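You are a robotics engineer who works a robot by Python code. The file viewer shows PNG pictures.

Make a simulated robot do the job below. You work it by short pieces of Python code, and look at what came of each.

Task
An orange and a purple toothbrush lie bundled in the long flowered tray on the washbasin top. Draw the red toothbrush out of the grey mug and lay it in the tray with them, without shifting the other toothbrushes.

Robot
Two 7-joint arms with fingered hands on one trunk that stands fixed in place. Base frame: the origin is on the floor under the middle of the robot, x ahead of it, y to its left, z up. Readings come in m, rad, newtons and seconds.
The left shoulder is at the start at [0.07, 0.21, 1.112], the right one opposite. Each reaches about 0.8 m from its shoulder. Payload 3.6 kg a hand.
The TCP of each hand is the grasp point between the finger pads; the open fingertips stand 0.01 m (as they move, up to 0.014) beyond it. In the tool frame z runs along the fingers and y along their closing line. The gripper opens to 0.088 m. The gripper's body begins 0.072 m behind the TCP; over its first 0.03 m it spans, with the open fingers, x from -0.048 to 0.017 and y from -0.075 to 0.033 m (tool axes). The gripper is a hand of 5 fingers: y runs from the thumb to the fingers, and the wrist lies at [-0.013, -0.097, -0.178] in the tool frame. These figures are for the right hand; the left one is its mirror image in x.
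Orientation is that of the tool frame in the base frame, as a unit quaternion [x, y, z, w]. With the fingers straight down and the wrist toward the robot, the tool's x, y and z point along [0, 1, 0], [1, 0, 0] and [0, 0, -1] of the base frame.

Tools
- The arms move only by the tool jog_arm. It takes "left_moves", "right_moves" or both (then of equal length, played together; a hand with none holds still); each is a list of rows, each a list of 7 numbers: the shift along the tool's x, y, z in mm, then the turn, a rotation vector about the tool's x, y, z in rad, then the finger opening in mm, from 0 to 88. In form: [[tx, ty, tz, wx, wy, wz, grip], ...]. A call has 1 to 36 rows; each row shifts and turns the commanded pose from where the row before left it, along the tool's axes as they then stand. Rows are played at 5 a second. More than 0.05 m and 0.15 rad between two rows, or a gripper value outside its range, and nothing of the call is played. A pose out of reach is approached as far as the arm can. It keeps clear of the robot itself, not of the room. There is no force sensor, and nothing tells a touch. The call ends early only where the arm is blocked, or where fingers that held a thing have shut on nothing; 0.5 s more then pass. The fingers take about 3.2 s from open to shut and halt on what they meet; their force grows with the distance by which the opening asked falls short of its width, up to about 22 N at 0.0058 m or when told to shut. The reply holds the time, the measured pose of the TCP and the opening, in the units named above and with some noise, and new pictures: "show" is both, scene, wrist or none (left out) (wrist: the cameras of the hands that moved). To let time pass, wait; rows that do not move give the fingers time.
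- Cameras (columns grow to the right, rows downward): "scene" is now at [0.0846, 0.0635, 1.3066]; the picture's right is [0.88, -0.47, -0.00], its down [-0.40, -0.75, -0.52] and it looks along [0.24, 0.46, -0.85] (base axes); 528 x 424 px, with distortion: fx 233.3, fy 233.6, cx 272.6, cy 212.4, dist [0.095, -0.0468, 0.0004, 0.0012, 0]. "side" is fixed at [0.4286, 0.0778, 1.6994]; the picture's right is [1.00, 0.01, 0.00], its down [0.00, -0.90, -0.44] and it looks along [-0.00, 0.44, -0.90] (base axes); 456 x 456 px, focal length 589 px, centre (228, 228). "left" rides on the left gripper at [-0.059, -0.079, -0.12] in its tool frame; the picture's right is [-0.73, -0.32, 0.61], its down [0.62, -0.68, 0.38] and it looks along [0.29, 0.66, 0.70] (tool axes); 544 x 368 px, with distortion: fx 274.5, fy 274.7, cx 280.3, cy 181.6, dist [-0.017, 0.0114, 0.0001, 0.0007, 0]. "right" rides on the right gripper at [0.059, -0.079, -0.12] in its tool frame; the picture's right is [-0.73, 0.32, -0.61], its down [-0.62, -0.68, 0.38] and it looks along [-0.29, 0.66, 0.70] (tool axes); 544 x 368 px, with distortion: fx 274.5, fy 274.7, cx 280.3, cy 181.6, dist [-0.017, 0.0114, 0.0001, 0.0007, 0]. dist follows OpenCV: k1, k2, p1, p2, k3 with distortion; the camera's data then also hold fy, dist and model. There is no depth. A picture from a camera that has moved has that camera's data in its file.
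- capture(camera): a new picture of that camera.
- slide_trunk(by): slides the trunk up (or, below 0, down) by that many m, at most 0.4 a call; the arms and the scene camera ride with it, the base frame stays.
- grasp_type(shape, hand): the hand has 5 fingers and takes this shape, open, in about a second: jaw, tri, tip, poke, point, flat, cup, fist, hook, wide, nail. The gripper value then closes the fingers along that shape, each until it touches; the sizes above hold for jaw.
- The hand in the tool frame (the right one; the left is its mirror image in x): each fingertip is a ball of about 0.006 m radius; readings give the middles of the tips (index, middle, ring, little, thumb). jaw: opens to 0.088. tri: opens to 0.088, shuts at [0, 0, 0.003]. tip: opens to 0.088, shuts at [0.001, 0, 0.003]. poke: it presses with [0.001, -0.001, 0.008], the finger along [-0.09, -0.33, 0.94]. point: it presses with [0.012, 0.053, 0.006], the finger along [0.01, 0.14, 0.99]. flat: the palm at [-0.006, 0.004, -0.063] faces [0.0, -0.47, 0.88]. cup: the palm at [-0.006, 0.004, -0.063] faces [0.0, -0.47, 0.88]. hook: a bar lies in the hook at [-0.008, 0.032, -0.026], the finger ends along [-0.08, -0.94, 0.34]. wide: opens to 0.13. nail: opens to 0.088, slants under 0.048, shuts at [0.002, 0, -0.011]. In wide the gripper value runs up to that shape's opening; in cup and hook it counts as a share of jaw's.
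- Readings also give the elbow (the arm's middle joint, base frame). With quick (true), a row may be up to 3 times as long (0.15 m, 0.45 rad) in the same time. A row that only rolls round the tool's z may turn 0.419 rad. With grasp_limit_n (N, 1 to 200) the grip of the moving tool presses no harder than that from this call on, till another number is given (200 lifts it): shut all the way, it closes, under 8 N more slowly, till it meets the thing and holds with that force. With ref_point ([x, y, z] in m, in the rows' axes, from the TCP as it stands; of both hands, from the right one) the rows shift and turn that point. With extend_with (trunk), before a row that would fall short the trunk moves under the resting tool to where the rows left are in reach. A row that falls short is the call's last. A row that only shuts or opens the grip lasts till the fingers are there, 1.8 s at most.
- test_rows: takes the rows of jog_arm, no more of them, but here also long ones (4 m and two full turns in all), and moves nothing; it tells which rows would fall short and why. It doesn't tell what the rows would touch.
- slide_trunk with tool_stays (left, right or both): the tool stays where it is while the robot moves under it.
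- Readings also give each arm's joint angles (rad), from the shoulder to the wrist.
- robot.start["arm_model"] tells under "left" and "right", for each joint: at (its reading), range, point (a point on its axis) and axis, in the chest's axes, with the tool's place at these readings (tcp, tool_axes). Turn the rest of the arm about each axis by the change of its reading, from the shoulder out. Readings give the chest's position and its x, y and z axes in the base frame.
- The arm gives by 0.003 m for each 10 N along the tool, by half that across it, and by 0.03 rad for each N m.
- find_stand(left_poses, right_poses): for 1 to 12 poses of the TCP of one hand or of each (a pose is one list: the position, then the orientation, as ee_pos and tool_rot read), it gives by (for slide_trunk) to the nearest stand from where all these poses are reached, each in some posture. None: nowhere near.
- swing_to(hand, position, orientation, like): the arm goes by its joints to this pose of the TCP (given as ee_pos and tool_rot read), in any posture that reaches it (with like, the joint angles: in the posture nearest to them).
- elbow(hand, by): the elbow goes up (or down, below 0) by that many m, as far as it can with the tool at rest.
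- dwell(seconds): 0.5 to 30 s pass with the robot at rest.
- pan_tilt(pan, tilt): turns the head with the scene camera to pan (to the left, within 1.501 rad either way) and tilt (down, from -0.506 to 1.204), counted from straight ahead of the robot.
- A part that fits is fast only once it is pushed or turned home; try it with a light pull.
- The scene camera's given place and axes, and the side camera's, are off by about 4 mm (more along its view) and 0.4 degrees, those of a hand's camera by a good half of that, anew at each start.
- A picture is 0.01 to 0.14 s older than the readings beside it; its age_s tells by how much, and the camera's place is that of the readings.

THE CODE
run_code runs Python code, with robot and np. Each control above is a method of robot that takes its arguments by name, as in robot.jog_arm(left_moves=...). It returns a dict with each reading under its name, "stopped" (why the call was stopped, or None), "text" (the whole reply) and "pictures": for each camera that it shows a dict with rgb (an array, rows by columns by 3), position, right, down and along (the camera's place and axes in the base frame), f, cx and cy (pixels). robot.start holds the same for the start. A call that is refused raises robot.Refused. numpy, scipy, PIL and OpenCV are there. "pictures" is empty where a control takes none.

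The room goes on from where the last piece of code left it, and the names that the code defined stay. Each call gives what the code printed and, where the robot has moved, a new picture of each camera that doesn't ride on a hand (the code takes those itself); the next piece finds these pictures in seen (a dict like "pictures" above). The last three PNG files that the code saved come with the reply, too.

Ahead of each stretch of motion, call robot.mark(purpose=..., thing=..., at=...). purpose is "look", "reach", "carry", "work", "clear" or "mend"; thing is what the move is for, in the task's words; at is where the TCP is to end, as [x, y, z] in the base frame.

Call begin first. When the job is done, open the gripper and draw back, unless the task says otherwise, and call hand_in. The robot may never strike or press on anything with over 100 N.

Request:
begin()

```text
The code runs in /workdir/runs/start0.
t: 0.0
left_ee_pos: [0.3973, 0.4404, 1.0406]
left_tool_rot: [0.707, 0.707, -0.001, 0.0]
left_opening: 0.0878
left_shape: jaw
left_fingertips: [[-0.0048, 0.049, 0.0012], [0.009, 0.0499, 0.0029], [0.0221, 0.0506, 0.0005], [0.0362, 0.0474, -0.0159], [0.0005, -0.05, 0.0006]]
left_joint angles: [0.777, 1.997, -0.634, 2.1, 1.738, -0.955, 0.309]
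left_elbow: [0.0096, 0.4955, 1.2087]
right_ee_pos: [0.4051, 0.0719, 1.0217]
right_tool_rot: [0.708, 0.706, 0.0, 0.001]
right_opening: 0.0876
right_shape: jaw
right_fingertips: [[0.0043, 0.0487, 0.0019], [-0.0088, 0.0505, 0.0032], [-0.0229, 0.05, 0.0005], [-0.0363, 0.0481, -0.0158], [-0.0005, -0.0505, 0.001]]
right_joint angles: [2.276, 0.11, -1.855, 2.019, -1.641, 1.295, -1.229]
right_elbow: [0.3101, -0.2144, 1.3076]
trunk travel left (down, up): [-0.648, 0.292]
chest position: [0.0021, 0.0021, 1.112]
chest axes: [[1.0, 0.0, -0.0017], [0.0, 1.0, -0.0018], [0.0017, 0.0018, 1.0]]
head pan, tilt: [1.084, 1.019]
at 0 s; pictures: scene, side
```

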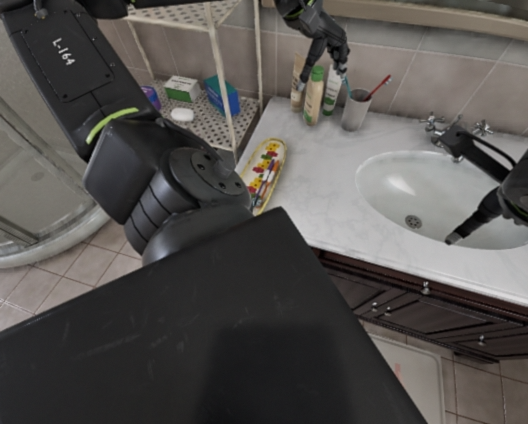

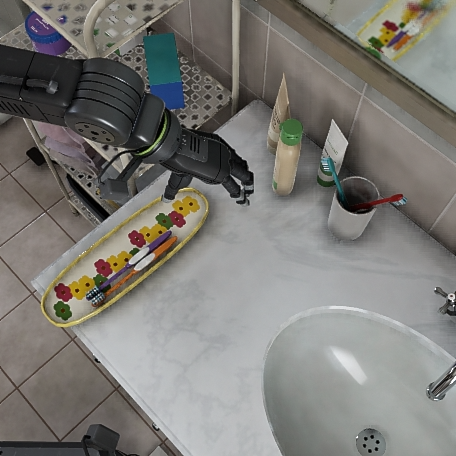

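```python
import numpy as np, cv2
from PIL import Image
print(robot.start.keys())
print(robot.start['arm_model'])
P={}
for c in ['scene','side','left','right']:
    r=robot.capture(camera=c)
    P[c]=r['pictures'][c]
    print(c,{k:v for k,v in P[c].items() if k!='rgb'})
def save(p,name,box=None,s=2):
    im=Image.fromarray(p['rgb'] if isinstance(p,dict) else p)
    if box: im=im.crop(box)
    im=im.resize((int(im.width*s),int(im.height*s)),Image.BICUBIC); im.save(name)
save(P['side'],'side.png',None,2.5)
save(P['left'],'left.png',None,2)
save(P['right'],'right.png',None,2)
```

```text
dict_keys(['stopped', 'text', 't', 'left_ee_pos', 'left_tool_rot', 'left_opening', 'left_shape', 'left_fingertips', 'left_joint angles', 'left_elbow', 'right_ee_pos', 'right_tool_rot', 'right_opening', 'right_shape', 'right_fingertips', 'right_joint angles', 'right_elbow', 'trunk travel left (down, up)', 'chest position', 'chest axes', 'head pan, tilt', 'pictures', 'arm_model'])
{'left': {'at': [0.77685, 1.99718, -0.63286, 2.10033, 1.73887, -0.95522, 0.30962], 'range': [[-1.15192, 2.96706], [-0.40143, 2.56563], [-2.56563, 2.56563], [0.03491, 2.51327], [-2.86234, 2.86234], [-1.41372, 1.41372], [-3.00197, 3.00197]], 'point': [[0.0681, 0.1404, 0.0005], [0.0681, 0.2083, 0.0006], [0.0414, 0.292, 0.0279], [0.0067, 0.4945, 0.0968], [0.1037, 0.4978, 0.1077], [0.2955, 0.4485, 0.1094], [0.3287, 0.4486, 0.0656]], 'axis': [[0.0, -1.0, -0.0018], [0.712, -0.0013, 0.7022], [0.2904, -0.9099, -0.2961], [0.0944, 0.3352, -0.9374], [-0.9685, 0.2489, -0.0086], [-0.243, -0.9519, -0.1865], [-0.6038, -0.0021, 0.7971]], 'slides': [False, False, False, False, False, False, False], 'tcp': [0.3928, 0.4364, -0.0682], 'tool_axes': [[0.0001, 1.0, 0.0026], [1.0, -0.0001, 0.0025], [0.0025, 0.0026, -1.0]]}, 'right': {'at':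 [2.27608, 0.10978, -1.85563, 2.01987, -1.64043, 1.29451, -1.22836], 'range': [[-1.15192, 2.96706], [-0.40143, 2.56563], [-2.56563, 2.56563], [0.03491, 2.51327], [-2.86234, 2.86234], [-1.41372, 1.41372], [-3.00197, 3.00197]], 'point': [[0.0681, -0.1444, 0.0], [0.0681, -0.2123, -0.0001], [0.1376, -0.2225, 0.0593], [0.3076, -0.2185, 0.1937], [0.3221, -0.1247, 0.1707], [0.304, 0.055, 0.0896], [0.3372, 0.0551, 0.0457]], 'axis': [[0.0, -1.0, -0.0018], [0.6496, 0.0014, -0.7603], [0.7557, -0.1107, 0.6455], [-0.6001, 0.2779, 0.7501], [-0.0916, 0.9077, -0.4095], [-0.7511, -0.333, -0.5701], [0.604, 0.002, -0.797]], 'slides': [False, False, False, False, False, False, False], 'tcp': [0.4014, 0.0681, -0.0879], 'tool_axes': [[0.0011, 1.0, 0.0033], [1.0, -0.0011, 0.0028], [0.0028, 0.0033, -1.0]]}}
scene {'position': array([0.0846, 0.0635, 1.3066]), 'right': array([ 8.839e-01, -4.677e-01, -7.000e-04]), 'down': array([-0.3992, -0.7537, -0.5222]), 'along': array([ 0.2437,  0.4618, -0.8528]), 'f': 233.3, 'cx': 272.6, 'cy': 212.4, 'fy': 233.6, 'dist': array([ 0.095 , -0.0468,  0.0004,  0.0012,  0.    ]), 'model': 'radial', 'age_s': 0.022}
side {'position': array([0.4286, 0.0778, 1.6994]), 'right': array([1.    , 0.0053, 0.    ]), 'down': array([ 0.0048, -0.9004, -0.4351]), 'along': array([-0.0023,  0.4351, -0.9004]), 'f': 588.6, 'cx': 228.0, 'cy': 228.0, 'age_s': 0.047}
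left {'position': array([0.3188, 0.3814, 1.1602]), 'right': array([-0.3233, -0.7263, -0.6065]), 'down': array([-0.6809,  0.6237, -0.384 ]), 'along': array([ 0.6572,  0.2889, -0.6962]), 'f': 274.5, 'cx': 280.3, 'cy': 181.6, 'fy': 274.7, 'dist': array([-0.017 ,  0.0114,  0.0001,  0.0007,  0.    ]), 'model': 'radial', 'age_s': 0.035}
right {'position': array([0.3248, 0.1315, 1.1413]), 'right': array([ 0.3238, -0.7251,  0.6077]), 'down': array([-0.6809, -0.6245, -0.3824]), 'along': array([ 0.6568, -0.29  , -0.6961]), 'f': 274.5, 'cx': 280.3, 'cy': 181.6, 'fy': 274.7, 'dist': array([-0.017 ,  0.0114,  0.0001,  0.0007,  0.    ]), 'model': 'radial', 'age_s': 0.05}
at 0 s; pictures: side.png, left.png, right.png
```

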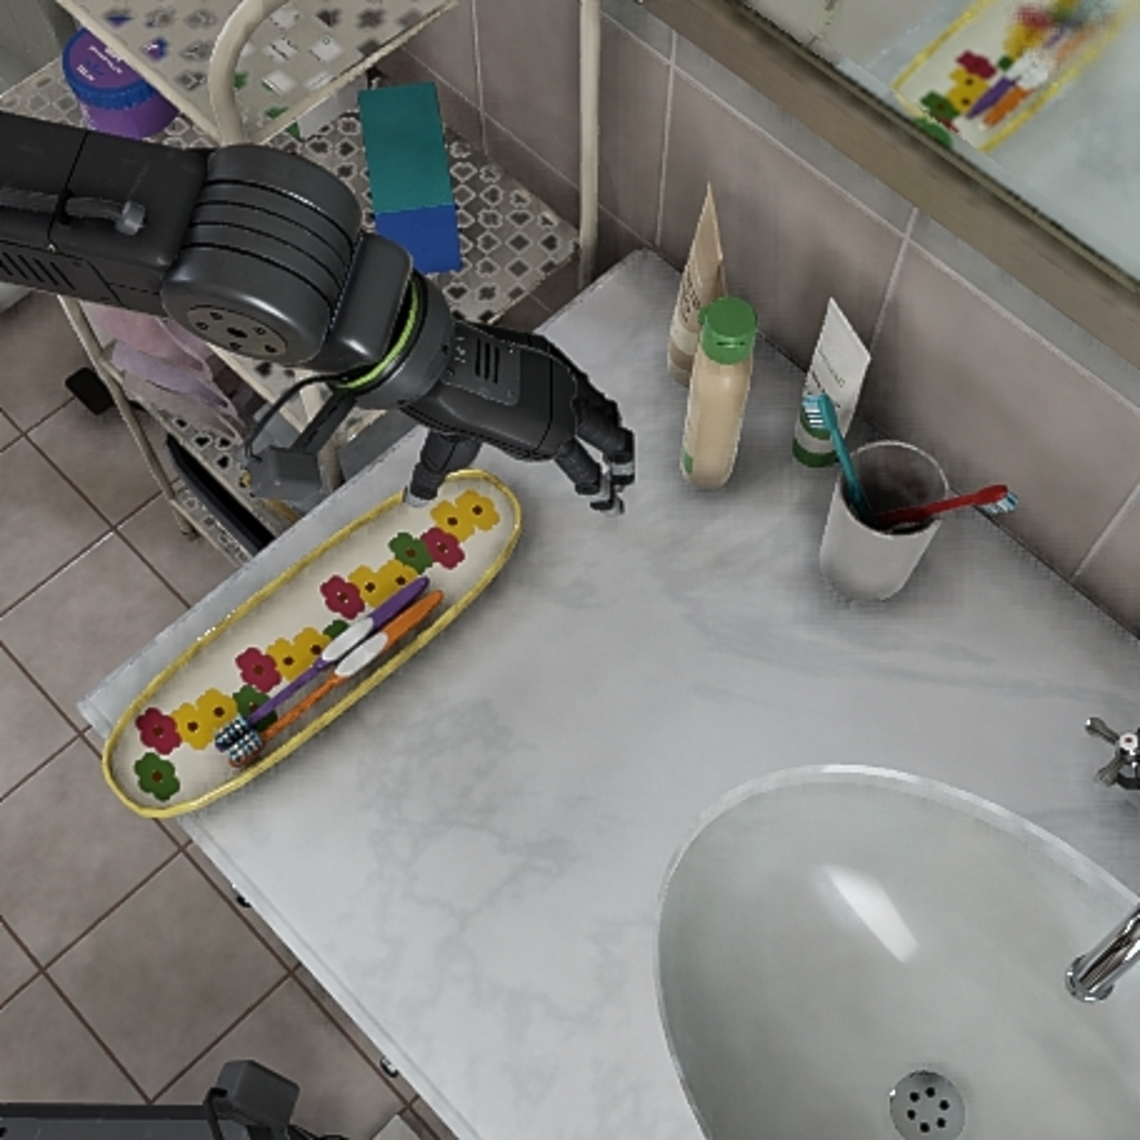

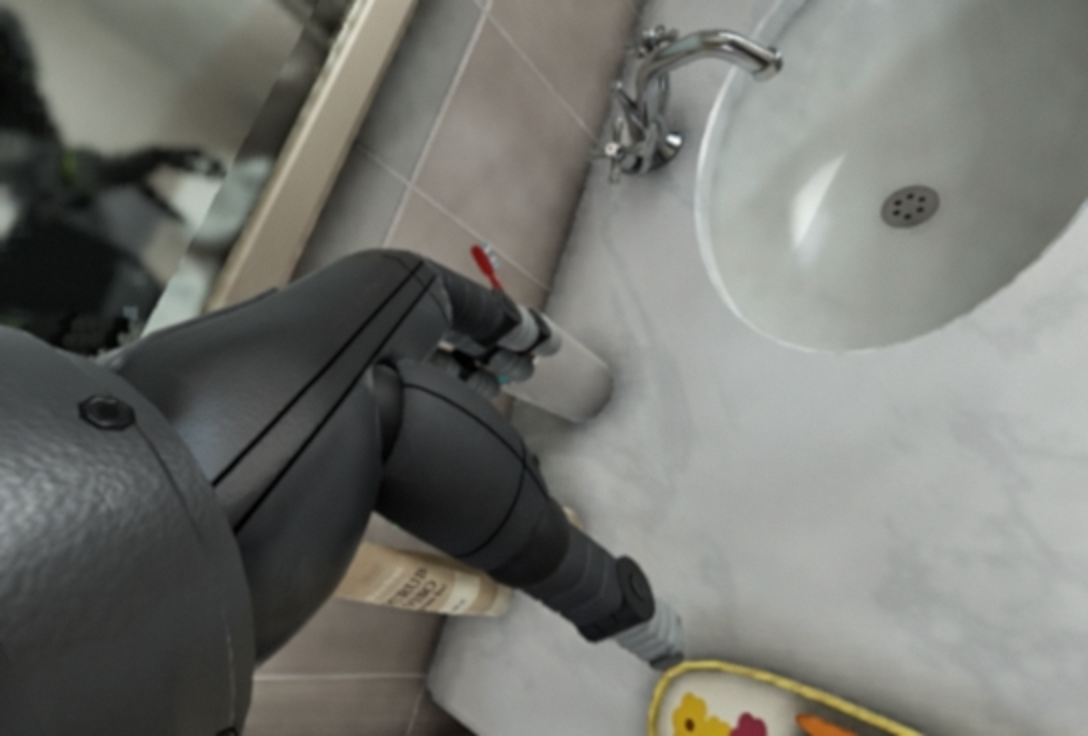

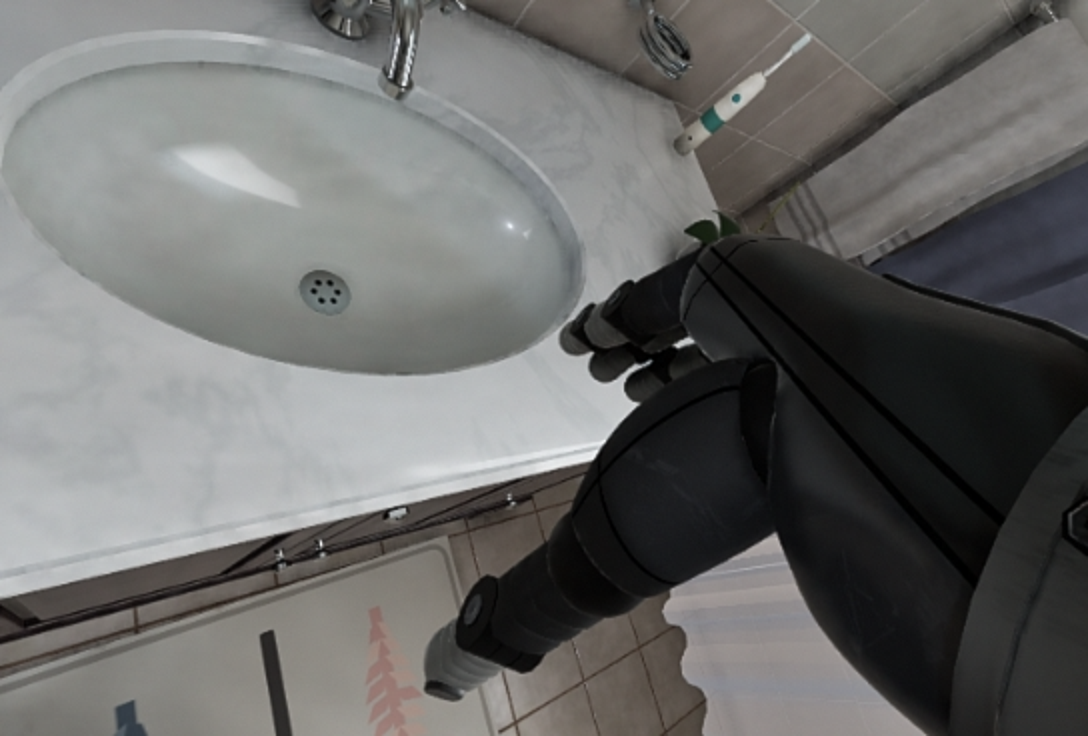

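```python
def avg(c,n=6):
    ps=[robot.capture(camera=c)['pictures'][c] for i in range(n)]
    p=dict(ps[-1]); p['rgb']=np.mean([q['rgb'].astype(float) for q in ps],0).round().astype(np.uint8)
    for k in ['position','right','down','along']: p[k]=np.mean([q[k] for q in ps],0)
    return p
for c in ['scene','side','left']: P[c]=avg(c)
from PIL import ImageDraw
def crop(p,name,box,s=8,grid=10,pts=None):
    im=Image.fromarray(p['rgb']).crop(box)
    im=im.resize((im.width*s,im.height*s),Image.BICUBIC)
    d=ImageDraw.Draw(im)
    for x in range((box[0]//grid+1)*grid,box[2],grid):
        X=(x-box[0]+0.5)*s; d.line([(X,0),(X,8)],fill=(255,255,0)); d.text((X+2,8),str(x),fill=(255,255,0))
    for y in range((box[1]//grid+1)*grid,box[3],grid):
        Y=(y-box[1]+0.5)*s; d.line([(0,Y),(8,Y)],fill=(255,255,0)); d.text((10,Y-4),str(y),fill=(255,255,0))
    if pts is not None:
        for u in pts:
            X=(u[0]-box[0]+0.5)*s;Y=(u[1]-box[1]+0.5)*s
            d.ellipse([X-2,Y-2,X+2,Y+2],fill=(0,255,0))
    im.save(name)
crop(P['side'],'a.png',(305,130,425,250),9)
crop(P['scene'],'b.png',(315,55,405,145),12)
crop(P['scene'],'c.png',(220,125,320,225),10)
```

```text
at 0 s; pictures: a.png, b.png, c.png
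```

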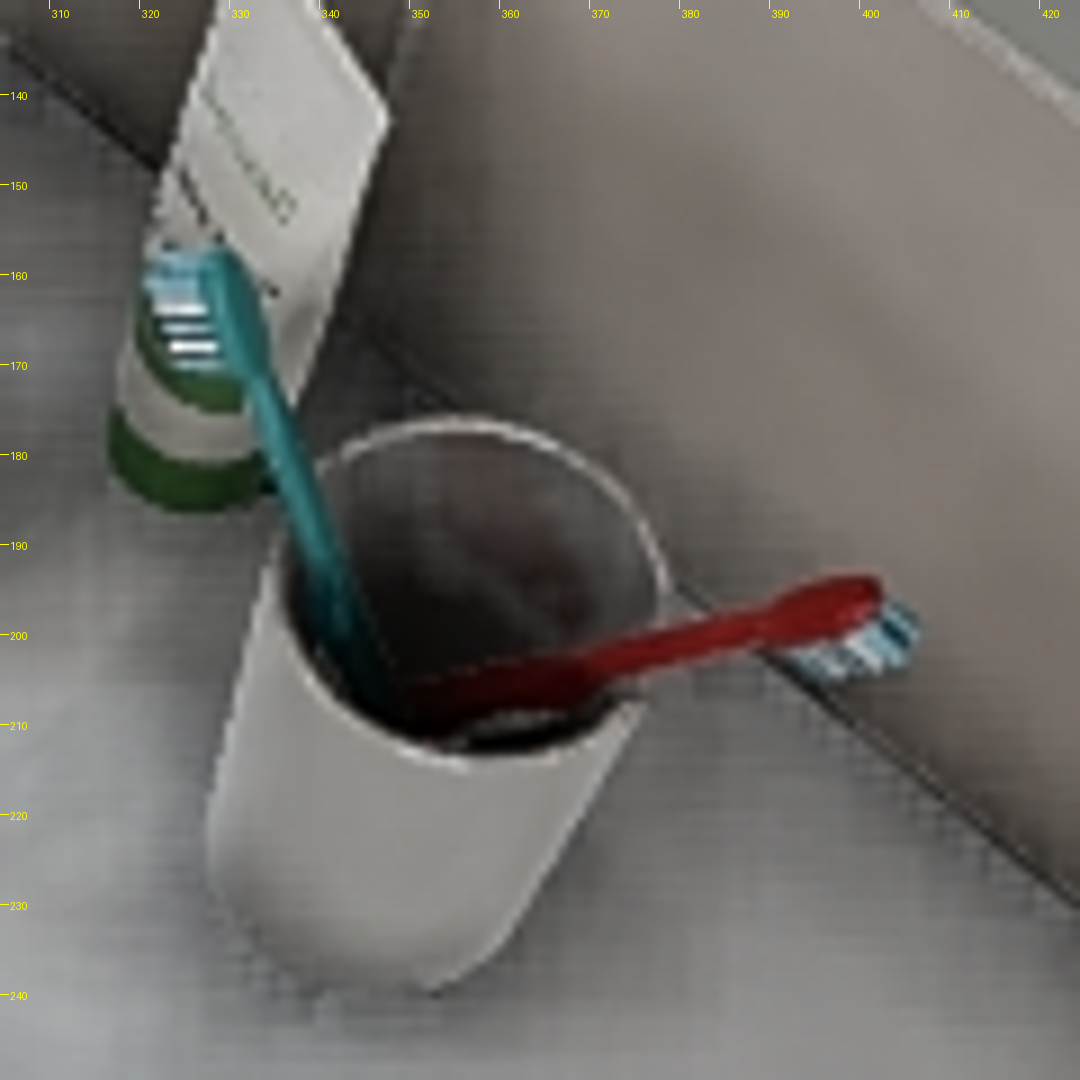

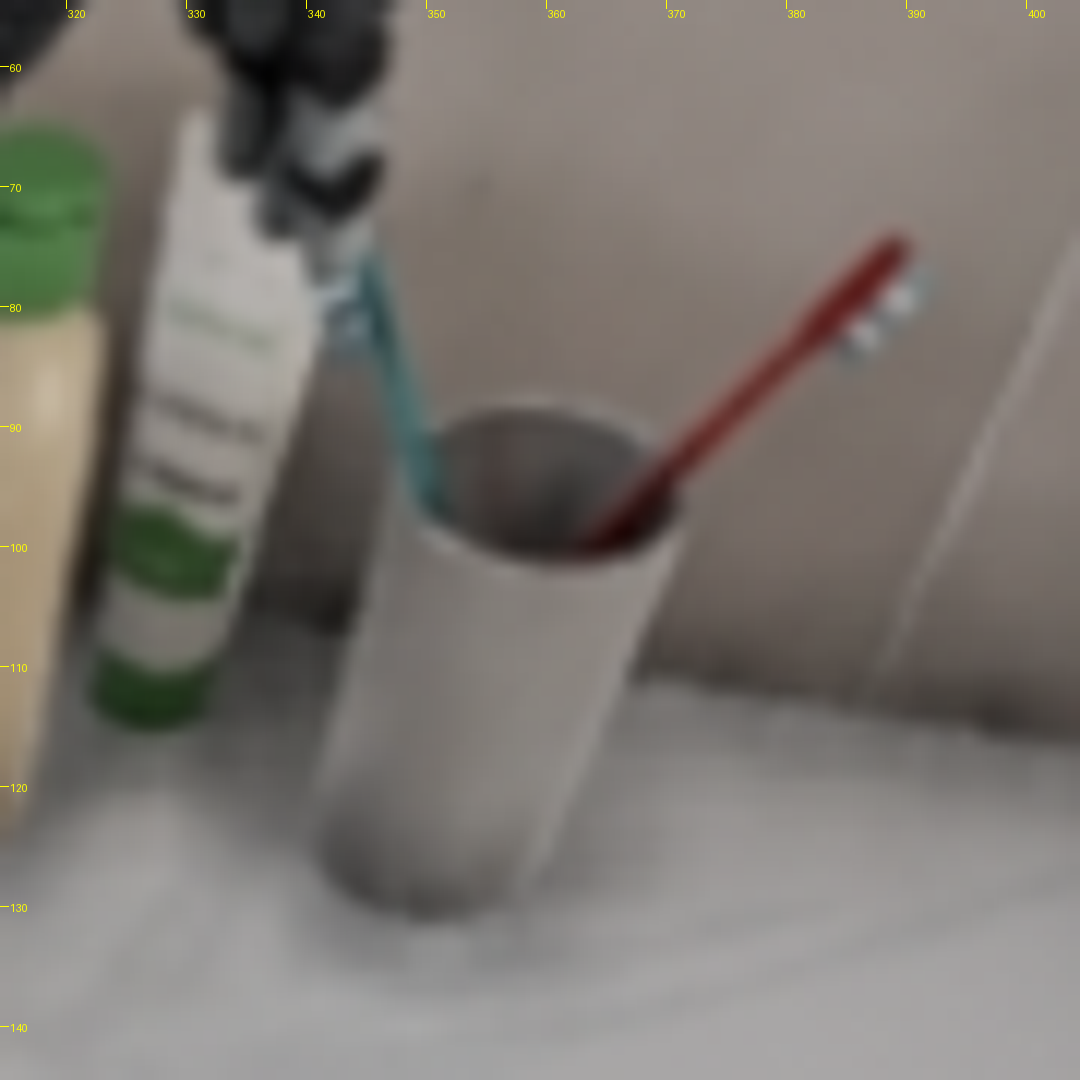

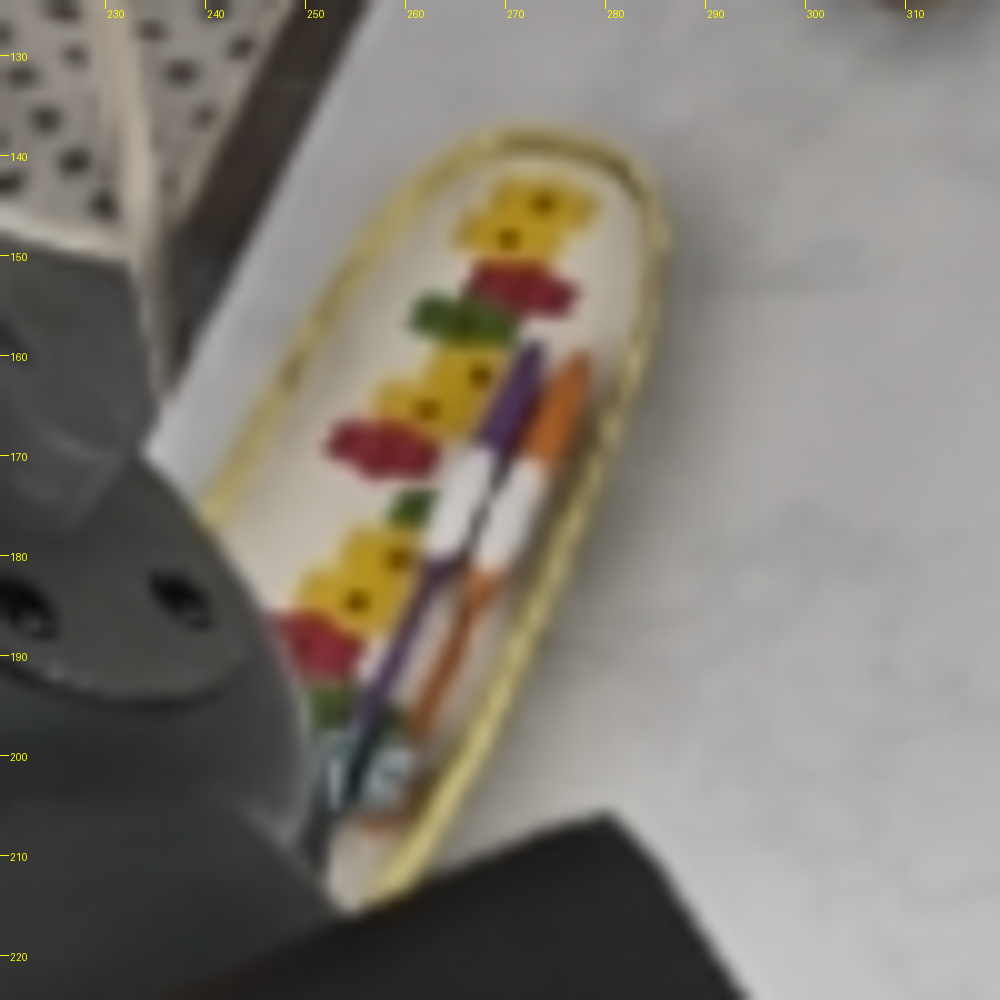

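```python
crop(P['side'],'a.png',(25,175,225,340),6)
crop(P['left'],'b.png',(215,105,325,225),9)
crop(P['left'],'c.png',(300,310,480,368),6)
```

```text
at 0 s; pictures: a.png, b.png, c.png
```

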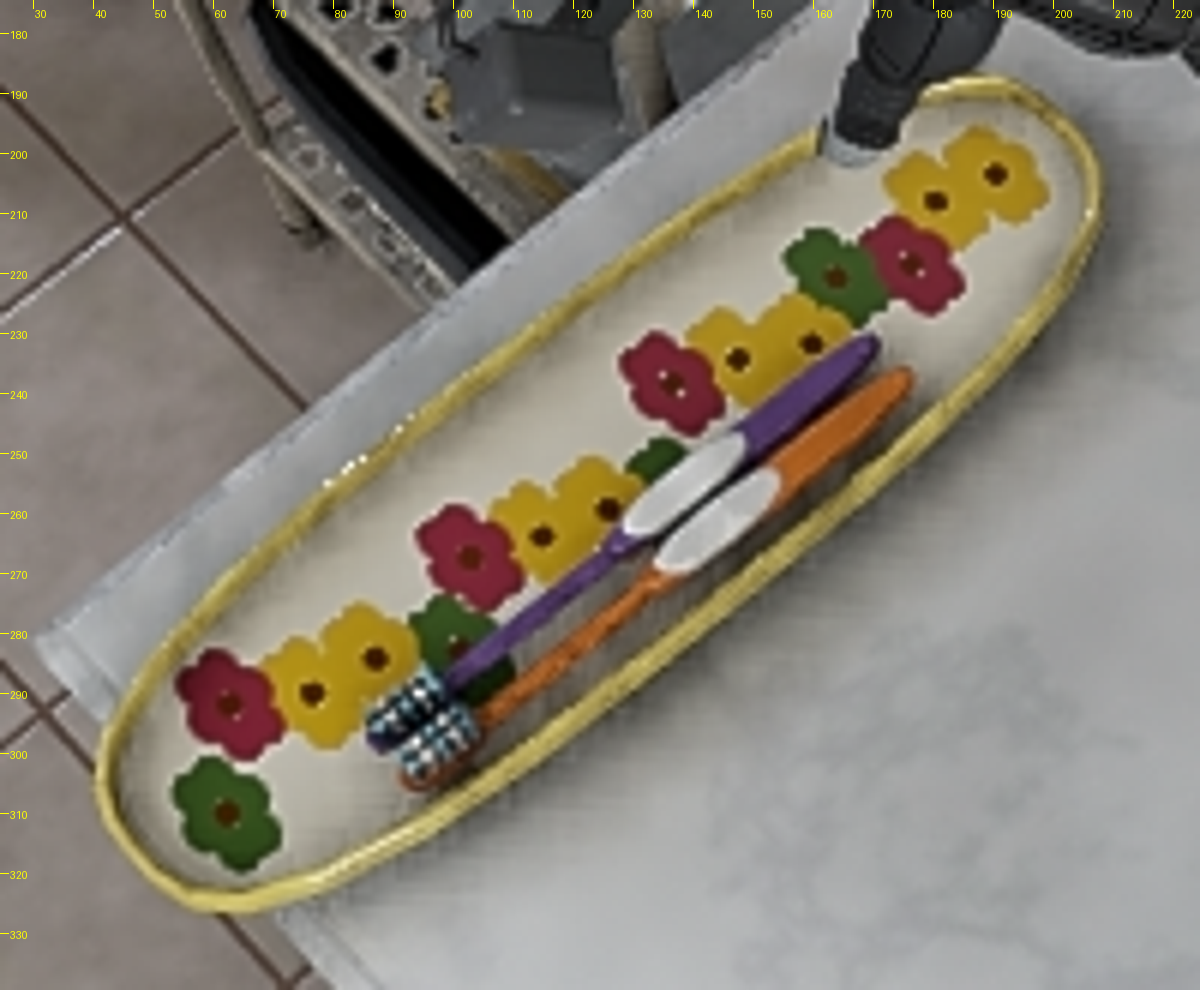

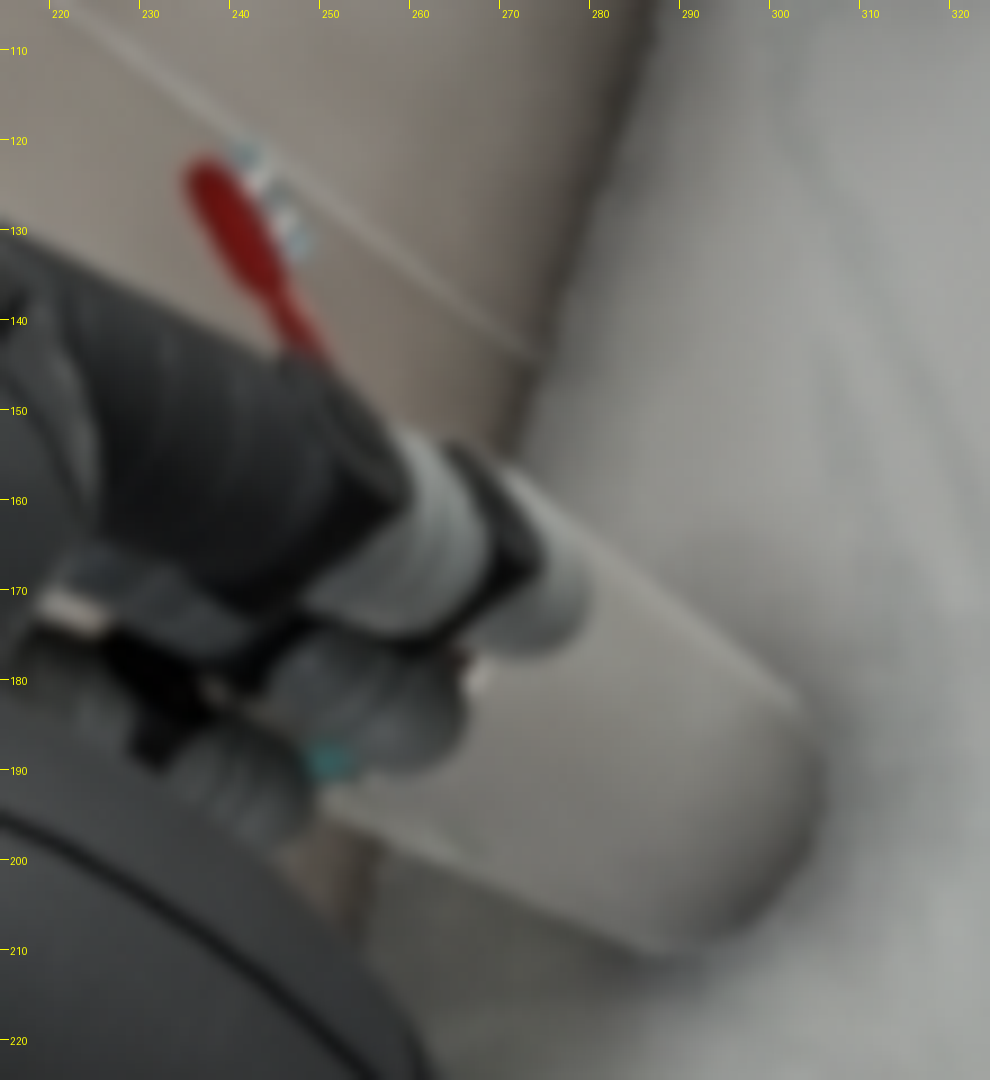

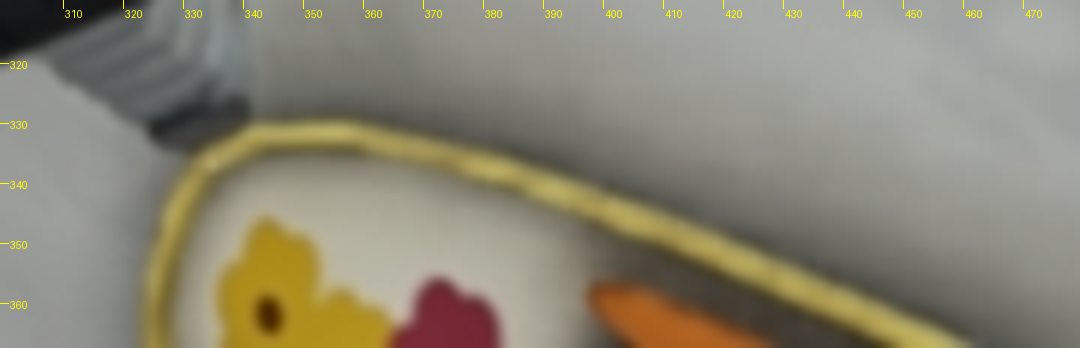

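```python
from scipy.spatial.transform import Rotation as Rot
from scipy.optimize import least_squares
np.set_printoptions(precision=4,suppress=True,linewidth=150)
def K(p): return np.array([[p['f'],0,p['cx']],[0,p.get('fy',p['f']),p['cy']],[0,0,1.]])
def Rm(p): return np.array([p['right'],p['down'],p['along']])
def D(p): return np.array(p.get('dist',np.zeros(5)),float)
def proj(p,X):
    X=np.atleast_2d(X).astype(float); c=(X-p['position'])@Rm(p).T
    u,_=cv2.projectPoints(c,np.zeros(3),np.zeros(3),K(p),D(p)); return u.reshape(-1,2)
def ray(p,u):
    n=cv2.undistortPoints(np.array([[u]],float),K(p),D(p)).ravel()
    d=Rm(p).T@np.array([n[0],n[1],1]); return d/np.linalg.norm(d)
def tri(obs):
    A=np.zeros((3,3));b=np.zeros(3)
    for p,u in obs:
        d=ray(p,u);M=np.eye(3)-np.outer(d,d);A+=M;b+=M@p['position']
    X=np.linalg.solve(A,b); return X,[ (proj(p,X)[0]-u).round(1) for p,u in obs]
def onz(p,u,z):
    d=ray(p,u); return p['position']+d*(z-p['position'][2])/d[2]
C={'f1':dict(side=(190.4,203.5),scene=(273.9,144.9),left=(344.3,362)),
'f2':dict(side=(180.5,208),scene=(270.4,148.4)),
'f3':dict(side=(159.8,231.8),scene=(267.5,162.1)),
'f4':dict(side=(147.5,234.2),scene=(262.2,165.5)),
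'f5':dict(side=(125.8,259.3),scene=(259.4,180.4)),
'f6':dict(side=(114.8,263.8),scene=(255.2,184.6)),
'oend':dict(side=(176.2,236.5),scene=(277.8,160),left=(397.8,358.2)),
'redtip':dict(side=(402.3,194.8),scene=(389.7,74.3),left=(236.4,122.3)),
'drain':dict(side=(370.3,442.7),scene=(413,222),left=(454.5,102.5),right=(162,145.5)),
}
for k,v in C.items(): print(k,*tri([(P[c],u) for c,u in v.items()]))
crop(P['scene'],'a.png',(395,95,528,250),7)
crop(P['side'],'b.png',(330,270,456,456),6)
crop(P['left'],'c.png',(280,0,490,130),5)
```

```text
f1 [0.3608 0.5703 0.7772] [array([0.9, 0.5]), array([1., 0.]), array([-0.1,  4.7])]
f2 [0.3415 0.5634 0.7765] [array([-0.2, -0.4]), array([0.2, 0.1])]
f3 [0.3073 0.5172 0.7752] [array([-0.2, -0.4]), array([0.2, 0.1])]
f4 [0.2864 0.5119 0.776 ] [array([-0.2, -0.3]), array([0.2, 0.1])]
f5 [0.253  0.4638 0.7772] [array([-0.1, -0.2]), array([0.1, 0.1])]
f6 [0.2353 0.4551 0.7781] [array([-0.1, -0.1]), array([0.1, 0. ])]
oend [0.3388 0.5033 0.7821] [array([0.8, 0.6]), array([1.2, 0. ]), array([0.3, 5.4])]
redtip [0.6809 0.4997 0.9405] [array([-1.4,  0.3]), array([ 2. , -0.3]), array([-1. ,  2.3])]
drain [0.6727 0.1885 0.6224] [array([-0.7, -0.5]), array([ 1. , -0.9]), array([0.3, 2.4]), array([1.9, 0.8])]
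at 0 s; pictures: a.png, b.png, c.png
```

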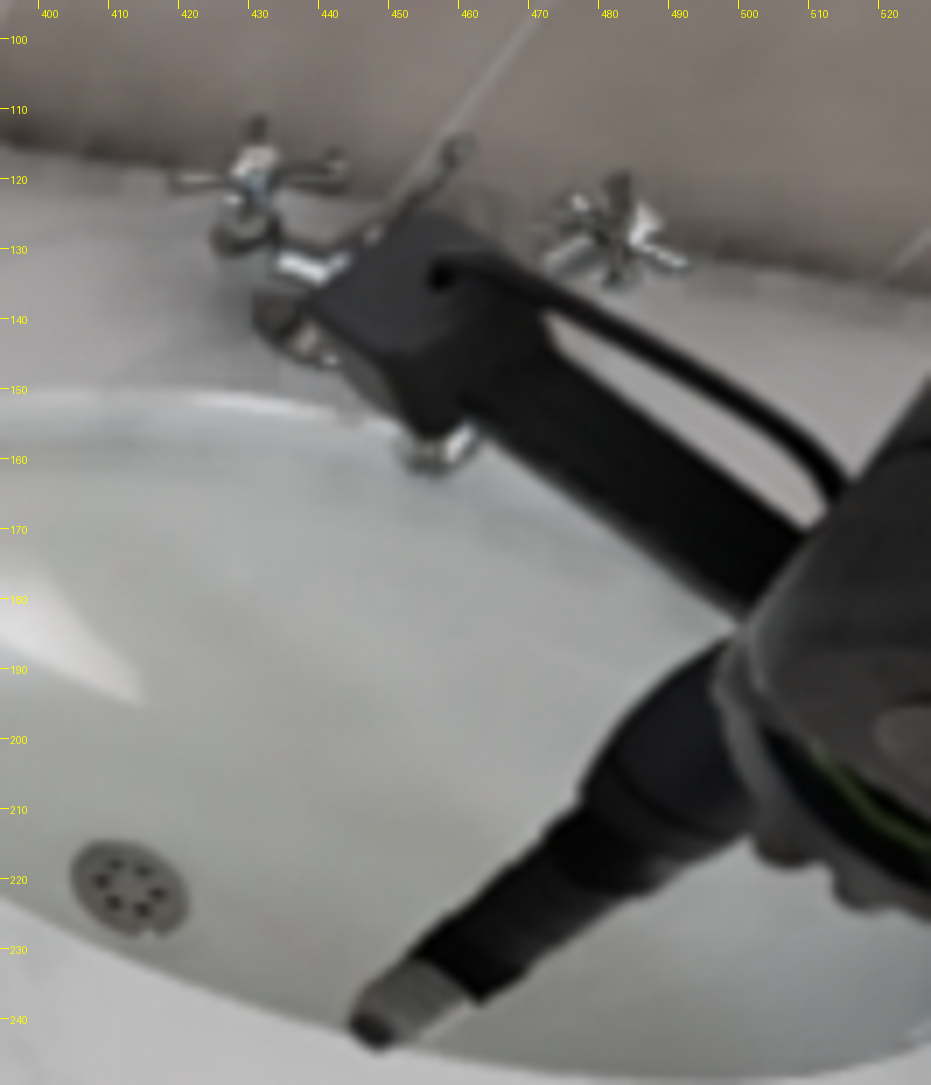

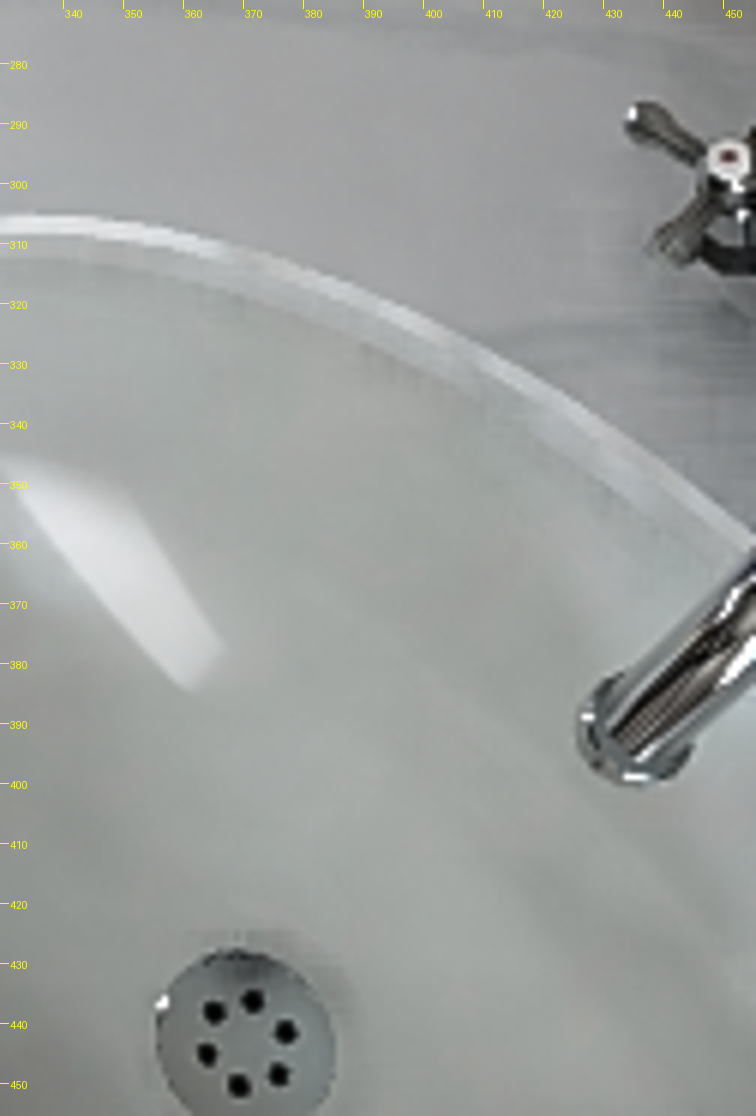

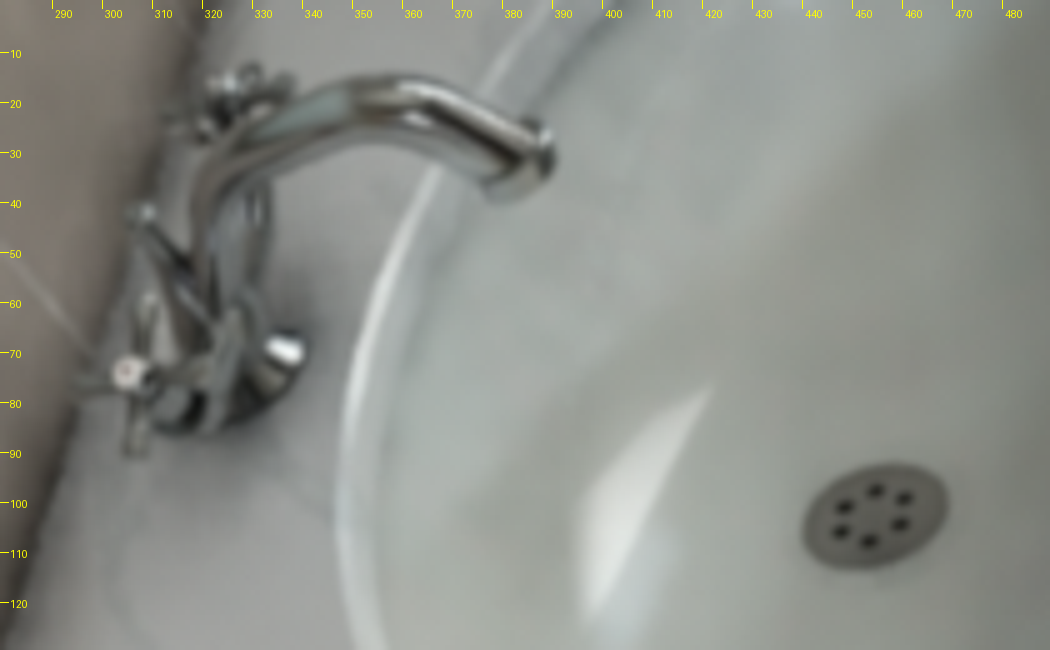

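```python
S=robot.start
def tips(r,h):
    R=Rot.from_quat(r[h+'_tool_rot']).as_matrix()
    return np.array(r[h+'_ee_pos'])+np.array(r[h+'_fingertips'])@R.T
rs=[robot.capture(camera='side') for i in range(8)]
print(rs[0].keys())
print(rs[0]['text'])
TL=tips(S,'left');TR=tips(S,'right')
print(TL,TR)
for c in ['side','scene','left']: print(c,proj(P[c],TL))
print(proj(P['scene'],TR)); print(proj(P['right'],TR))
crop(P['side'],'a.png',(150,150,270,220),9,pts=proj(P['side'],TL))
crop(P['scene'],'b.png',(285,30,365,100),12,pts=proj(P['scene'],TL))
crop(P['left'],'c.png',(200,130,380,350),5,pts=proj(P['left'],TL))
```

```text
dict_keys(['stopped', 'text', 'taken', 'pictures'])
taken
[[0.4463 0.4356 1.0393]
 [0.4472 0.4494 1.0376]
 [0.4479 0.4625 1.04  ]
 [0.4447 0.4766 1.0564]
 [0.3473 0.4409 1.0401]] [[0.4538 0.0761 1.0199]
 [0.4556 0.063  1.0186]
 [0.455  0.0489 1.0213]
 [0.4531 0.0355 1.0376]
 [0.3546 0.0715 1.0206]]
side [[243.3787 200.622 ]
 [243.9797 191.8268]
 [244.5027 182.0727]
 [242.2649 166.0121]
 [165.8572 196.332 ]]
scene [[344.7352  71.4136]
 [340.8245  68.896 ]
 [337.6491  64.5006]
 [334.2816  52.84  ]
 [301.365   83.8762]]
left [[269.4152 171.7277]
 [256.3188 184.5823]
 [240.6634 194.2377]
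 [209.8866 201.9106]
 [327.0888 327.7144]]
[[503.6175 207.3508]
 [512.5198 214.4767]
 [523.7546 221.6147]
 [543.7831 224.0989]
 [454.9613 239.9937]]
[[292.4115 171.5427]
 [305.3906 182.5869]
 [321.7798 194.1486]
 [351.9823 199.8727]
 [234.6963 324.7508]]
at 0 s; pictures: a.png, b.png, c.png
```

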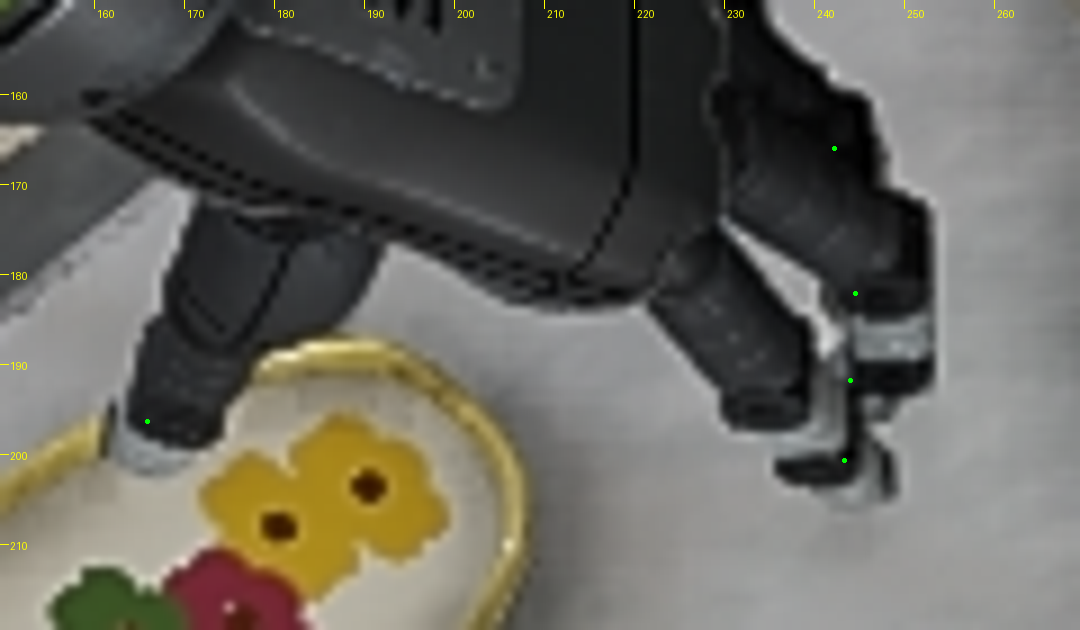

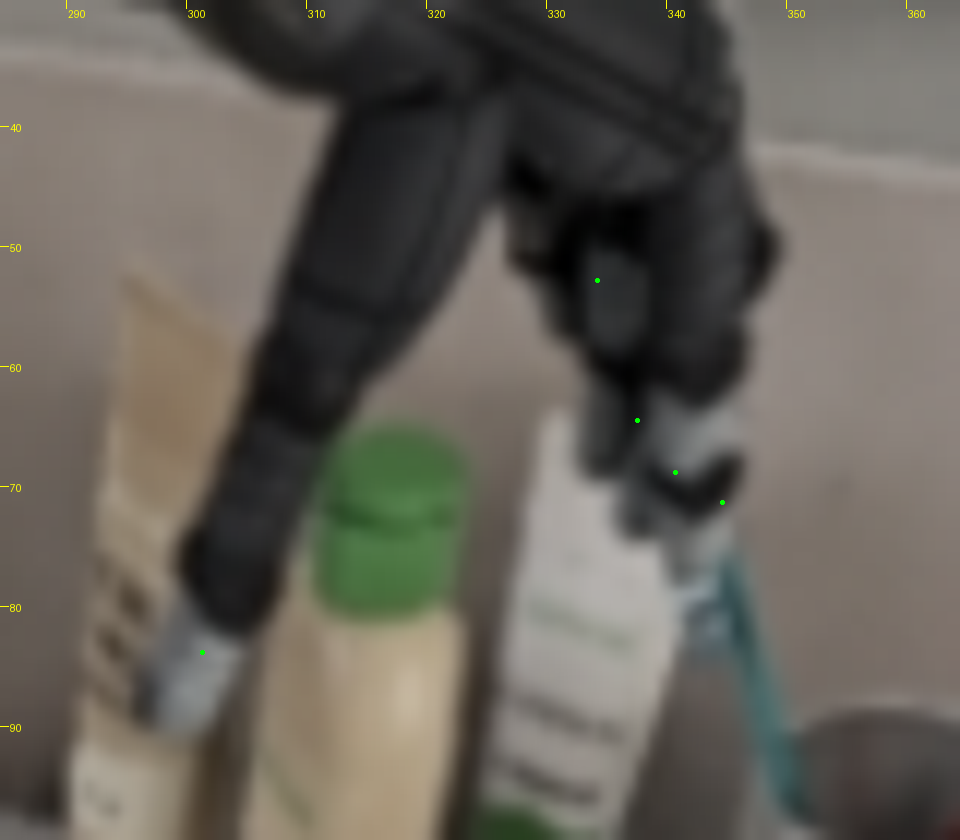

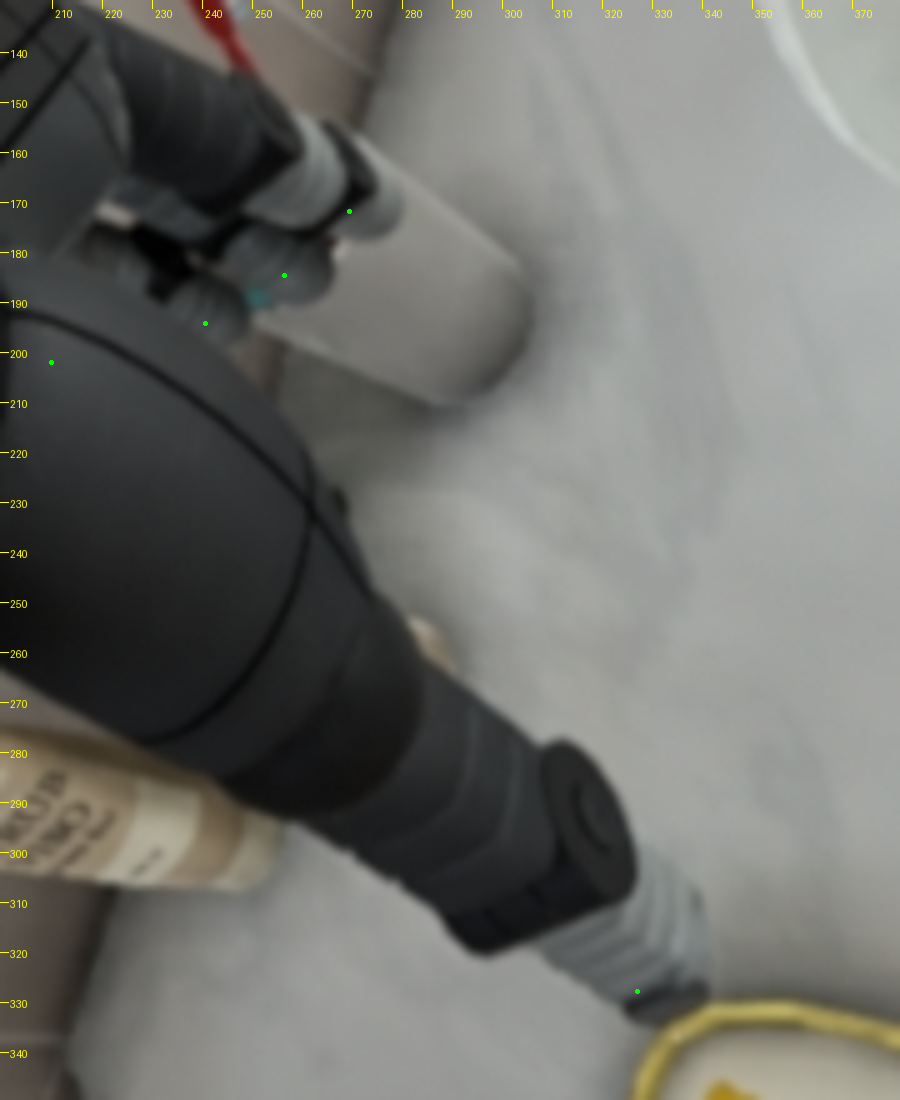

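```python
C['drain']=dict(side=(370.6,443.4),scene=(412.9,221.2),left=(454.1,102.8),right=(162,145.5))
C['hot']=dict(side=(451,295.6),left=(305,73.9),scene=(431,117.3))
C['spout']=dict(side=(435,391),left=(384,31.5),scene=(456.3,158.5),right=(198,43))
known=[('side',TL[0],(244,200.6),1.2),('side',TL[4],(166,197),1.5),
('scene',TL[4],(299.3,87.5),1),('scene',TL[0],(342,74.8),1),('scene',TL[1],(338.5,71.5),1),('scene',TL[2],(335.3,66.8),1),('scene',TR[4],(450,239.5),1.5),
('left',TL[0],(271.5,169.5),1.5),('left',TL[1],(258,182),1.5),('left',TL[2],(241.5,190.5),2),('left',TL[4],(330,323),3)]
cams=['side','scene','left','right']
def corr(p,x):
    q=dict(p); R=Rm(p); q['position']=p['position']+R.T@x[:3]
    R2=(R.T@Rot.from_rotvec(x[3:]).as_matrix()).T
    q['right'],q['down'],q['along']=R2; return q
keys=list(C)
def res(x):
    Q={c:corr(P[c],x[6*i:6*i+6]) for i,c in enumerate(cams)}
    r=[]
    for i,c in enumerate(cams):
        s=1 if i<2 else .6
        r+=list(x[6*i:6*i+3]/(np.array([.003,.003,.005])*s))+list(x[6*i+3:6*i+6]/(.006*s))
    for j,k in enumerate(keys):
        X=x[24+3*j:27+3*j]
        sg=0.4 if k[0]=='f' or k=='drain' else (1.5 if k=='spout' else .8)
        for c,u in C[k].items(): r+=list((proj(Q[c],X)[0]-u)/sg)
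    for c,X,u,sg in known: r+=list((proj(Q[c],X)[0]-u)/sg)
    zs=[x[26+3*j] for j,k in enumerate(keys) if k[0]=='f']
    r+=list((np.array(zs)-np.mean(zs))/.0005)
    return np.array(r)
x0=np.r_[np.zeros(24),np.concatenate([tri([(P[c],u) for c,u in C[k].items()])[0] for k in keys])]
sol=least_squares(res,x0,x_scale=0.01)
cov=np.linalg.inv(sol.jac.T@sol.jac); sd=np.sqrt(np.diag(cov))
print(sol.cost,sol.x[:24].reshape(4,6))
CX={c:sol.x[6*i:6*i+6] for i,c in enumerate(cams)}
Q={c:corr(P[c],CX[c]) for c in cams}
for j,k in enumerate(keys): print(k,sol.x[24+3*j:27+3*j],sd[24+3*j:27+3*j])
# red axis from lines
def plane(p,u1,u2):
    n=np.cross(ray(p,u1),ray(p,u2)); return n/np.linalg.norm(n),p['position']
n1,c1=plane(Q['side'],(372,202.5),(388,198.9))
n2,c2=plane(Q['scene'],(370,94.0),(380,84.1))
a=np.cross(n1,n2);a/=np.linalg.norm(a);a*=np.sign(a[2]);print('axis',a, np.degrees(np.arccos(a[2])))
def onplane(p,u,n,c):
    d=ray(p,u); return p['position']+d*((c-p['position'])@n)/(d@n)
for u in [(352,207),(372,202.5),(377,201.3),(388,198.9),(402,195)]:
    X=onplane(Q['side'],u,n2,c2);print(u,X,proj(Q['left'],X),proj(Q['scene'],X))
print('rimc',tri([(Q['side'],(356.6,195.4)),(Q['scene'],(359.8,95))]))
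print('teal',tri([(Q['side'],(328.5,157.5)),(Q['scene'],(345,75.5))]))
print('green cap',tri([(Q['side'],(291.5,127.5)),(Q['scene'],(317,69))]))
print('tube',tri([(Q['side'],(332.7,118.5)),(Q['scene'],(330.5,63.5))]))
```

```text
9.767675617712545 [[-0.0006  0.0003  0.0023  0.0007  0.0008 -0.0012]
 [ 0.0022 -0.0018 -0.0035  0.0017  0.0017  0.0043]
 [-0.001   0.0011 -0.0037 -0.0035 -0.0012  0.0017]
 [ 0.0015  0.0001  0.0018 -0.0003  0.0042  0.0002]]
f1 [0.3604 0.5668 0.7856] [0.0012 0.0021 0.0031]
f2 [0.3431 0.5583 0.7856] [0.0012 0.0022 0.0031]
f3 [0.3093 0.5119 0.7855] [0.0012 0.0021 0.0031]
f4 [0.2886 0.5072 0.7856] [0.0012 0.0021 0.0031]
f5 [0.2554 0.4604 0.7856] [0.0012 0.0019 0.0031]
f6 [0.2378 0.4521 0.7856] [0.0012 0.0019 0.0031]
oend [0.3389 0.5006 0.7904] [0.0012 0.0023 0.0049]
redtip [0.6815 0.4991 0.9427] [0.0026 0.0018 0.0023]
drain [0.6745 0.1881 0.6227] [0.0028 0.0014 0.0041]
hot [0.7597 0.3721 0.8642] [0.0031 0.0016 0.0029]
spout [0.7229 0.2361 0.8415] [0.0035 0.0016 0.0035]
axis [ 0.2629 -0.3546  0.8973] 26.195866754705627
(352, 207) [0.6342 0.5415 0.8244] [[273.0441 187.9012]] [[352.5959 111.2308]]
(372, 202.5) [0.6519 0.5176 0.8849] [[257.2074 158.1202]] [[368.7896  95.1869]]
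(377, 201.3) [0.6564 0.513  0.8975] [[253.3242 151.156 ]] [[372.6571  91.3568]]
(388, 198.9) [0.6645 0.5007 0.9279] [[244.2974 133.8279]] [[382.132   81.9773]]
(402, 195) [0.6786 0.4949 0.9504] [[234.416  118.6409]] [[391.2282  72.9798]]
rimc (array([0.6285, 0.5298, 0.8862]), [array([-0.1, -0.2]), array([0.1, 0. ])])
teal (array([0.579 , 0.5624, 0.941 ]), [array([0.6, 1.1]), array([-0.5, -0.5])])
green cap (array([0.5234, 0.6158, 0.9467]), [array([-0.3, -0.4]), array([0.2, 0.2])])
tube (array([0.5916, 0.6436, 0.9319]), [array([-0.1, -0.2]), array([0.1, 0. ])])
at 0 s; pictures: none, as the robot has not moved
```

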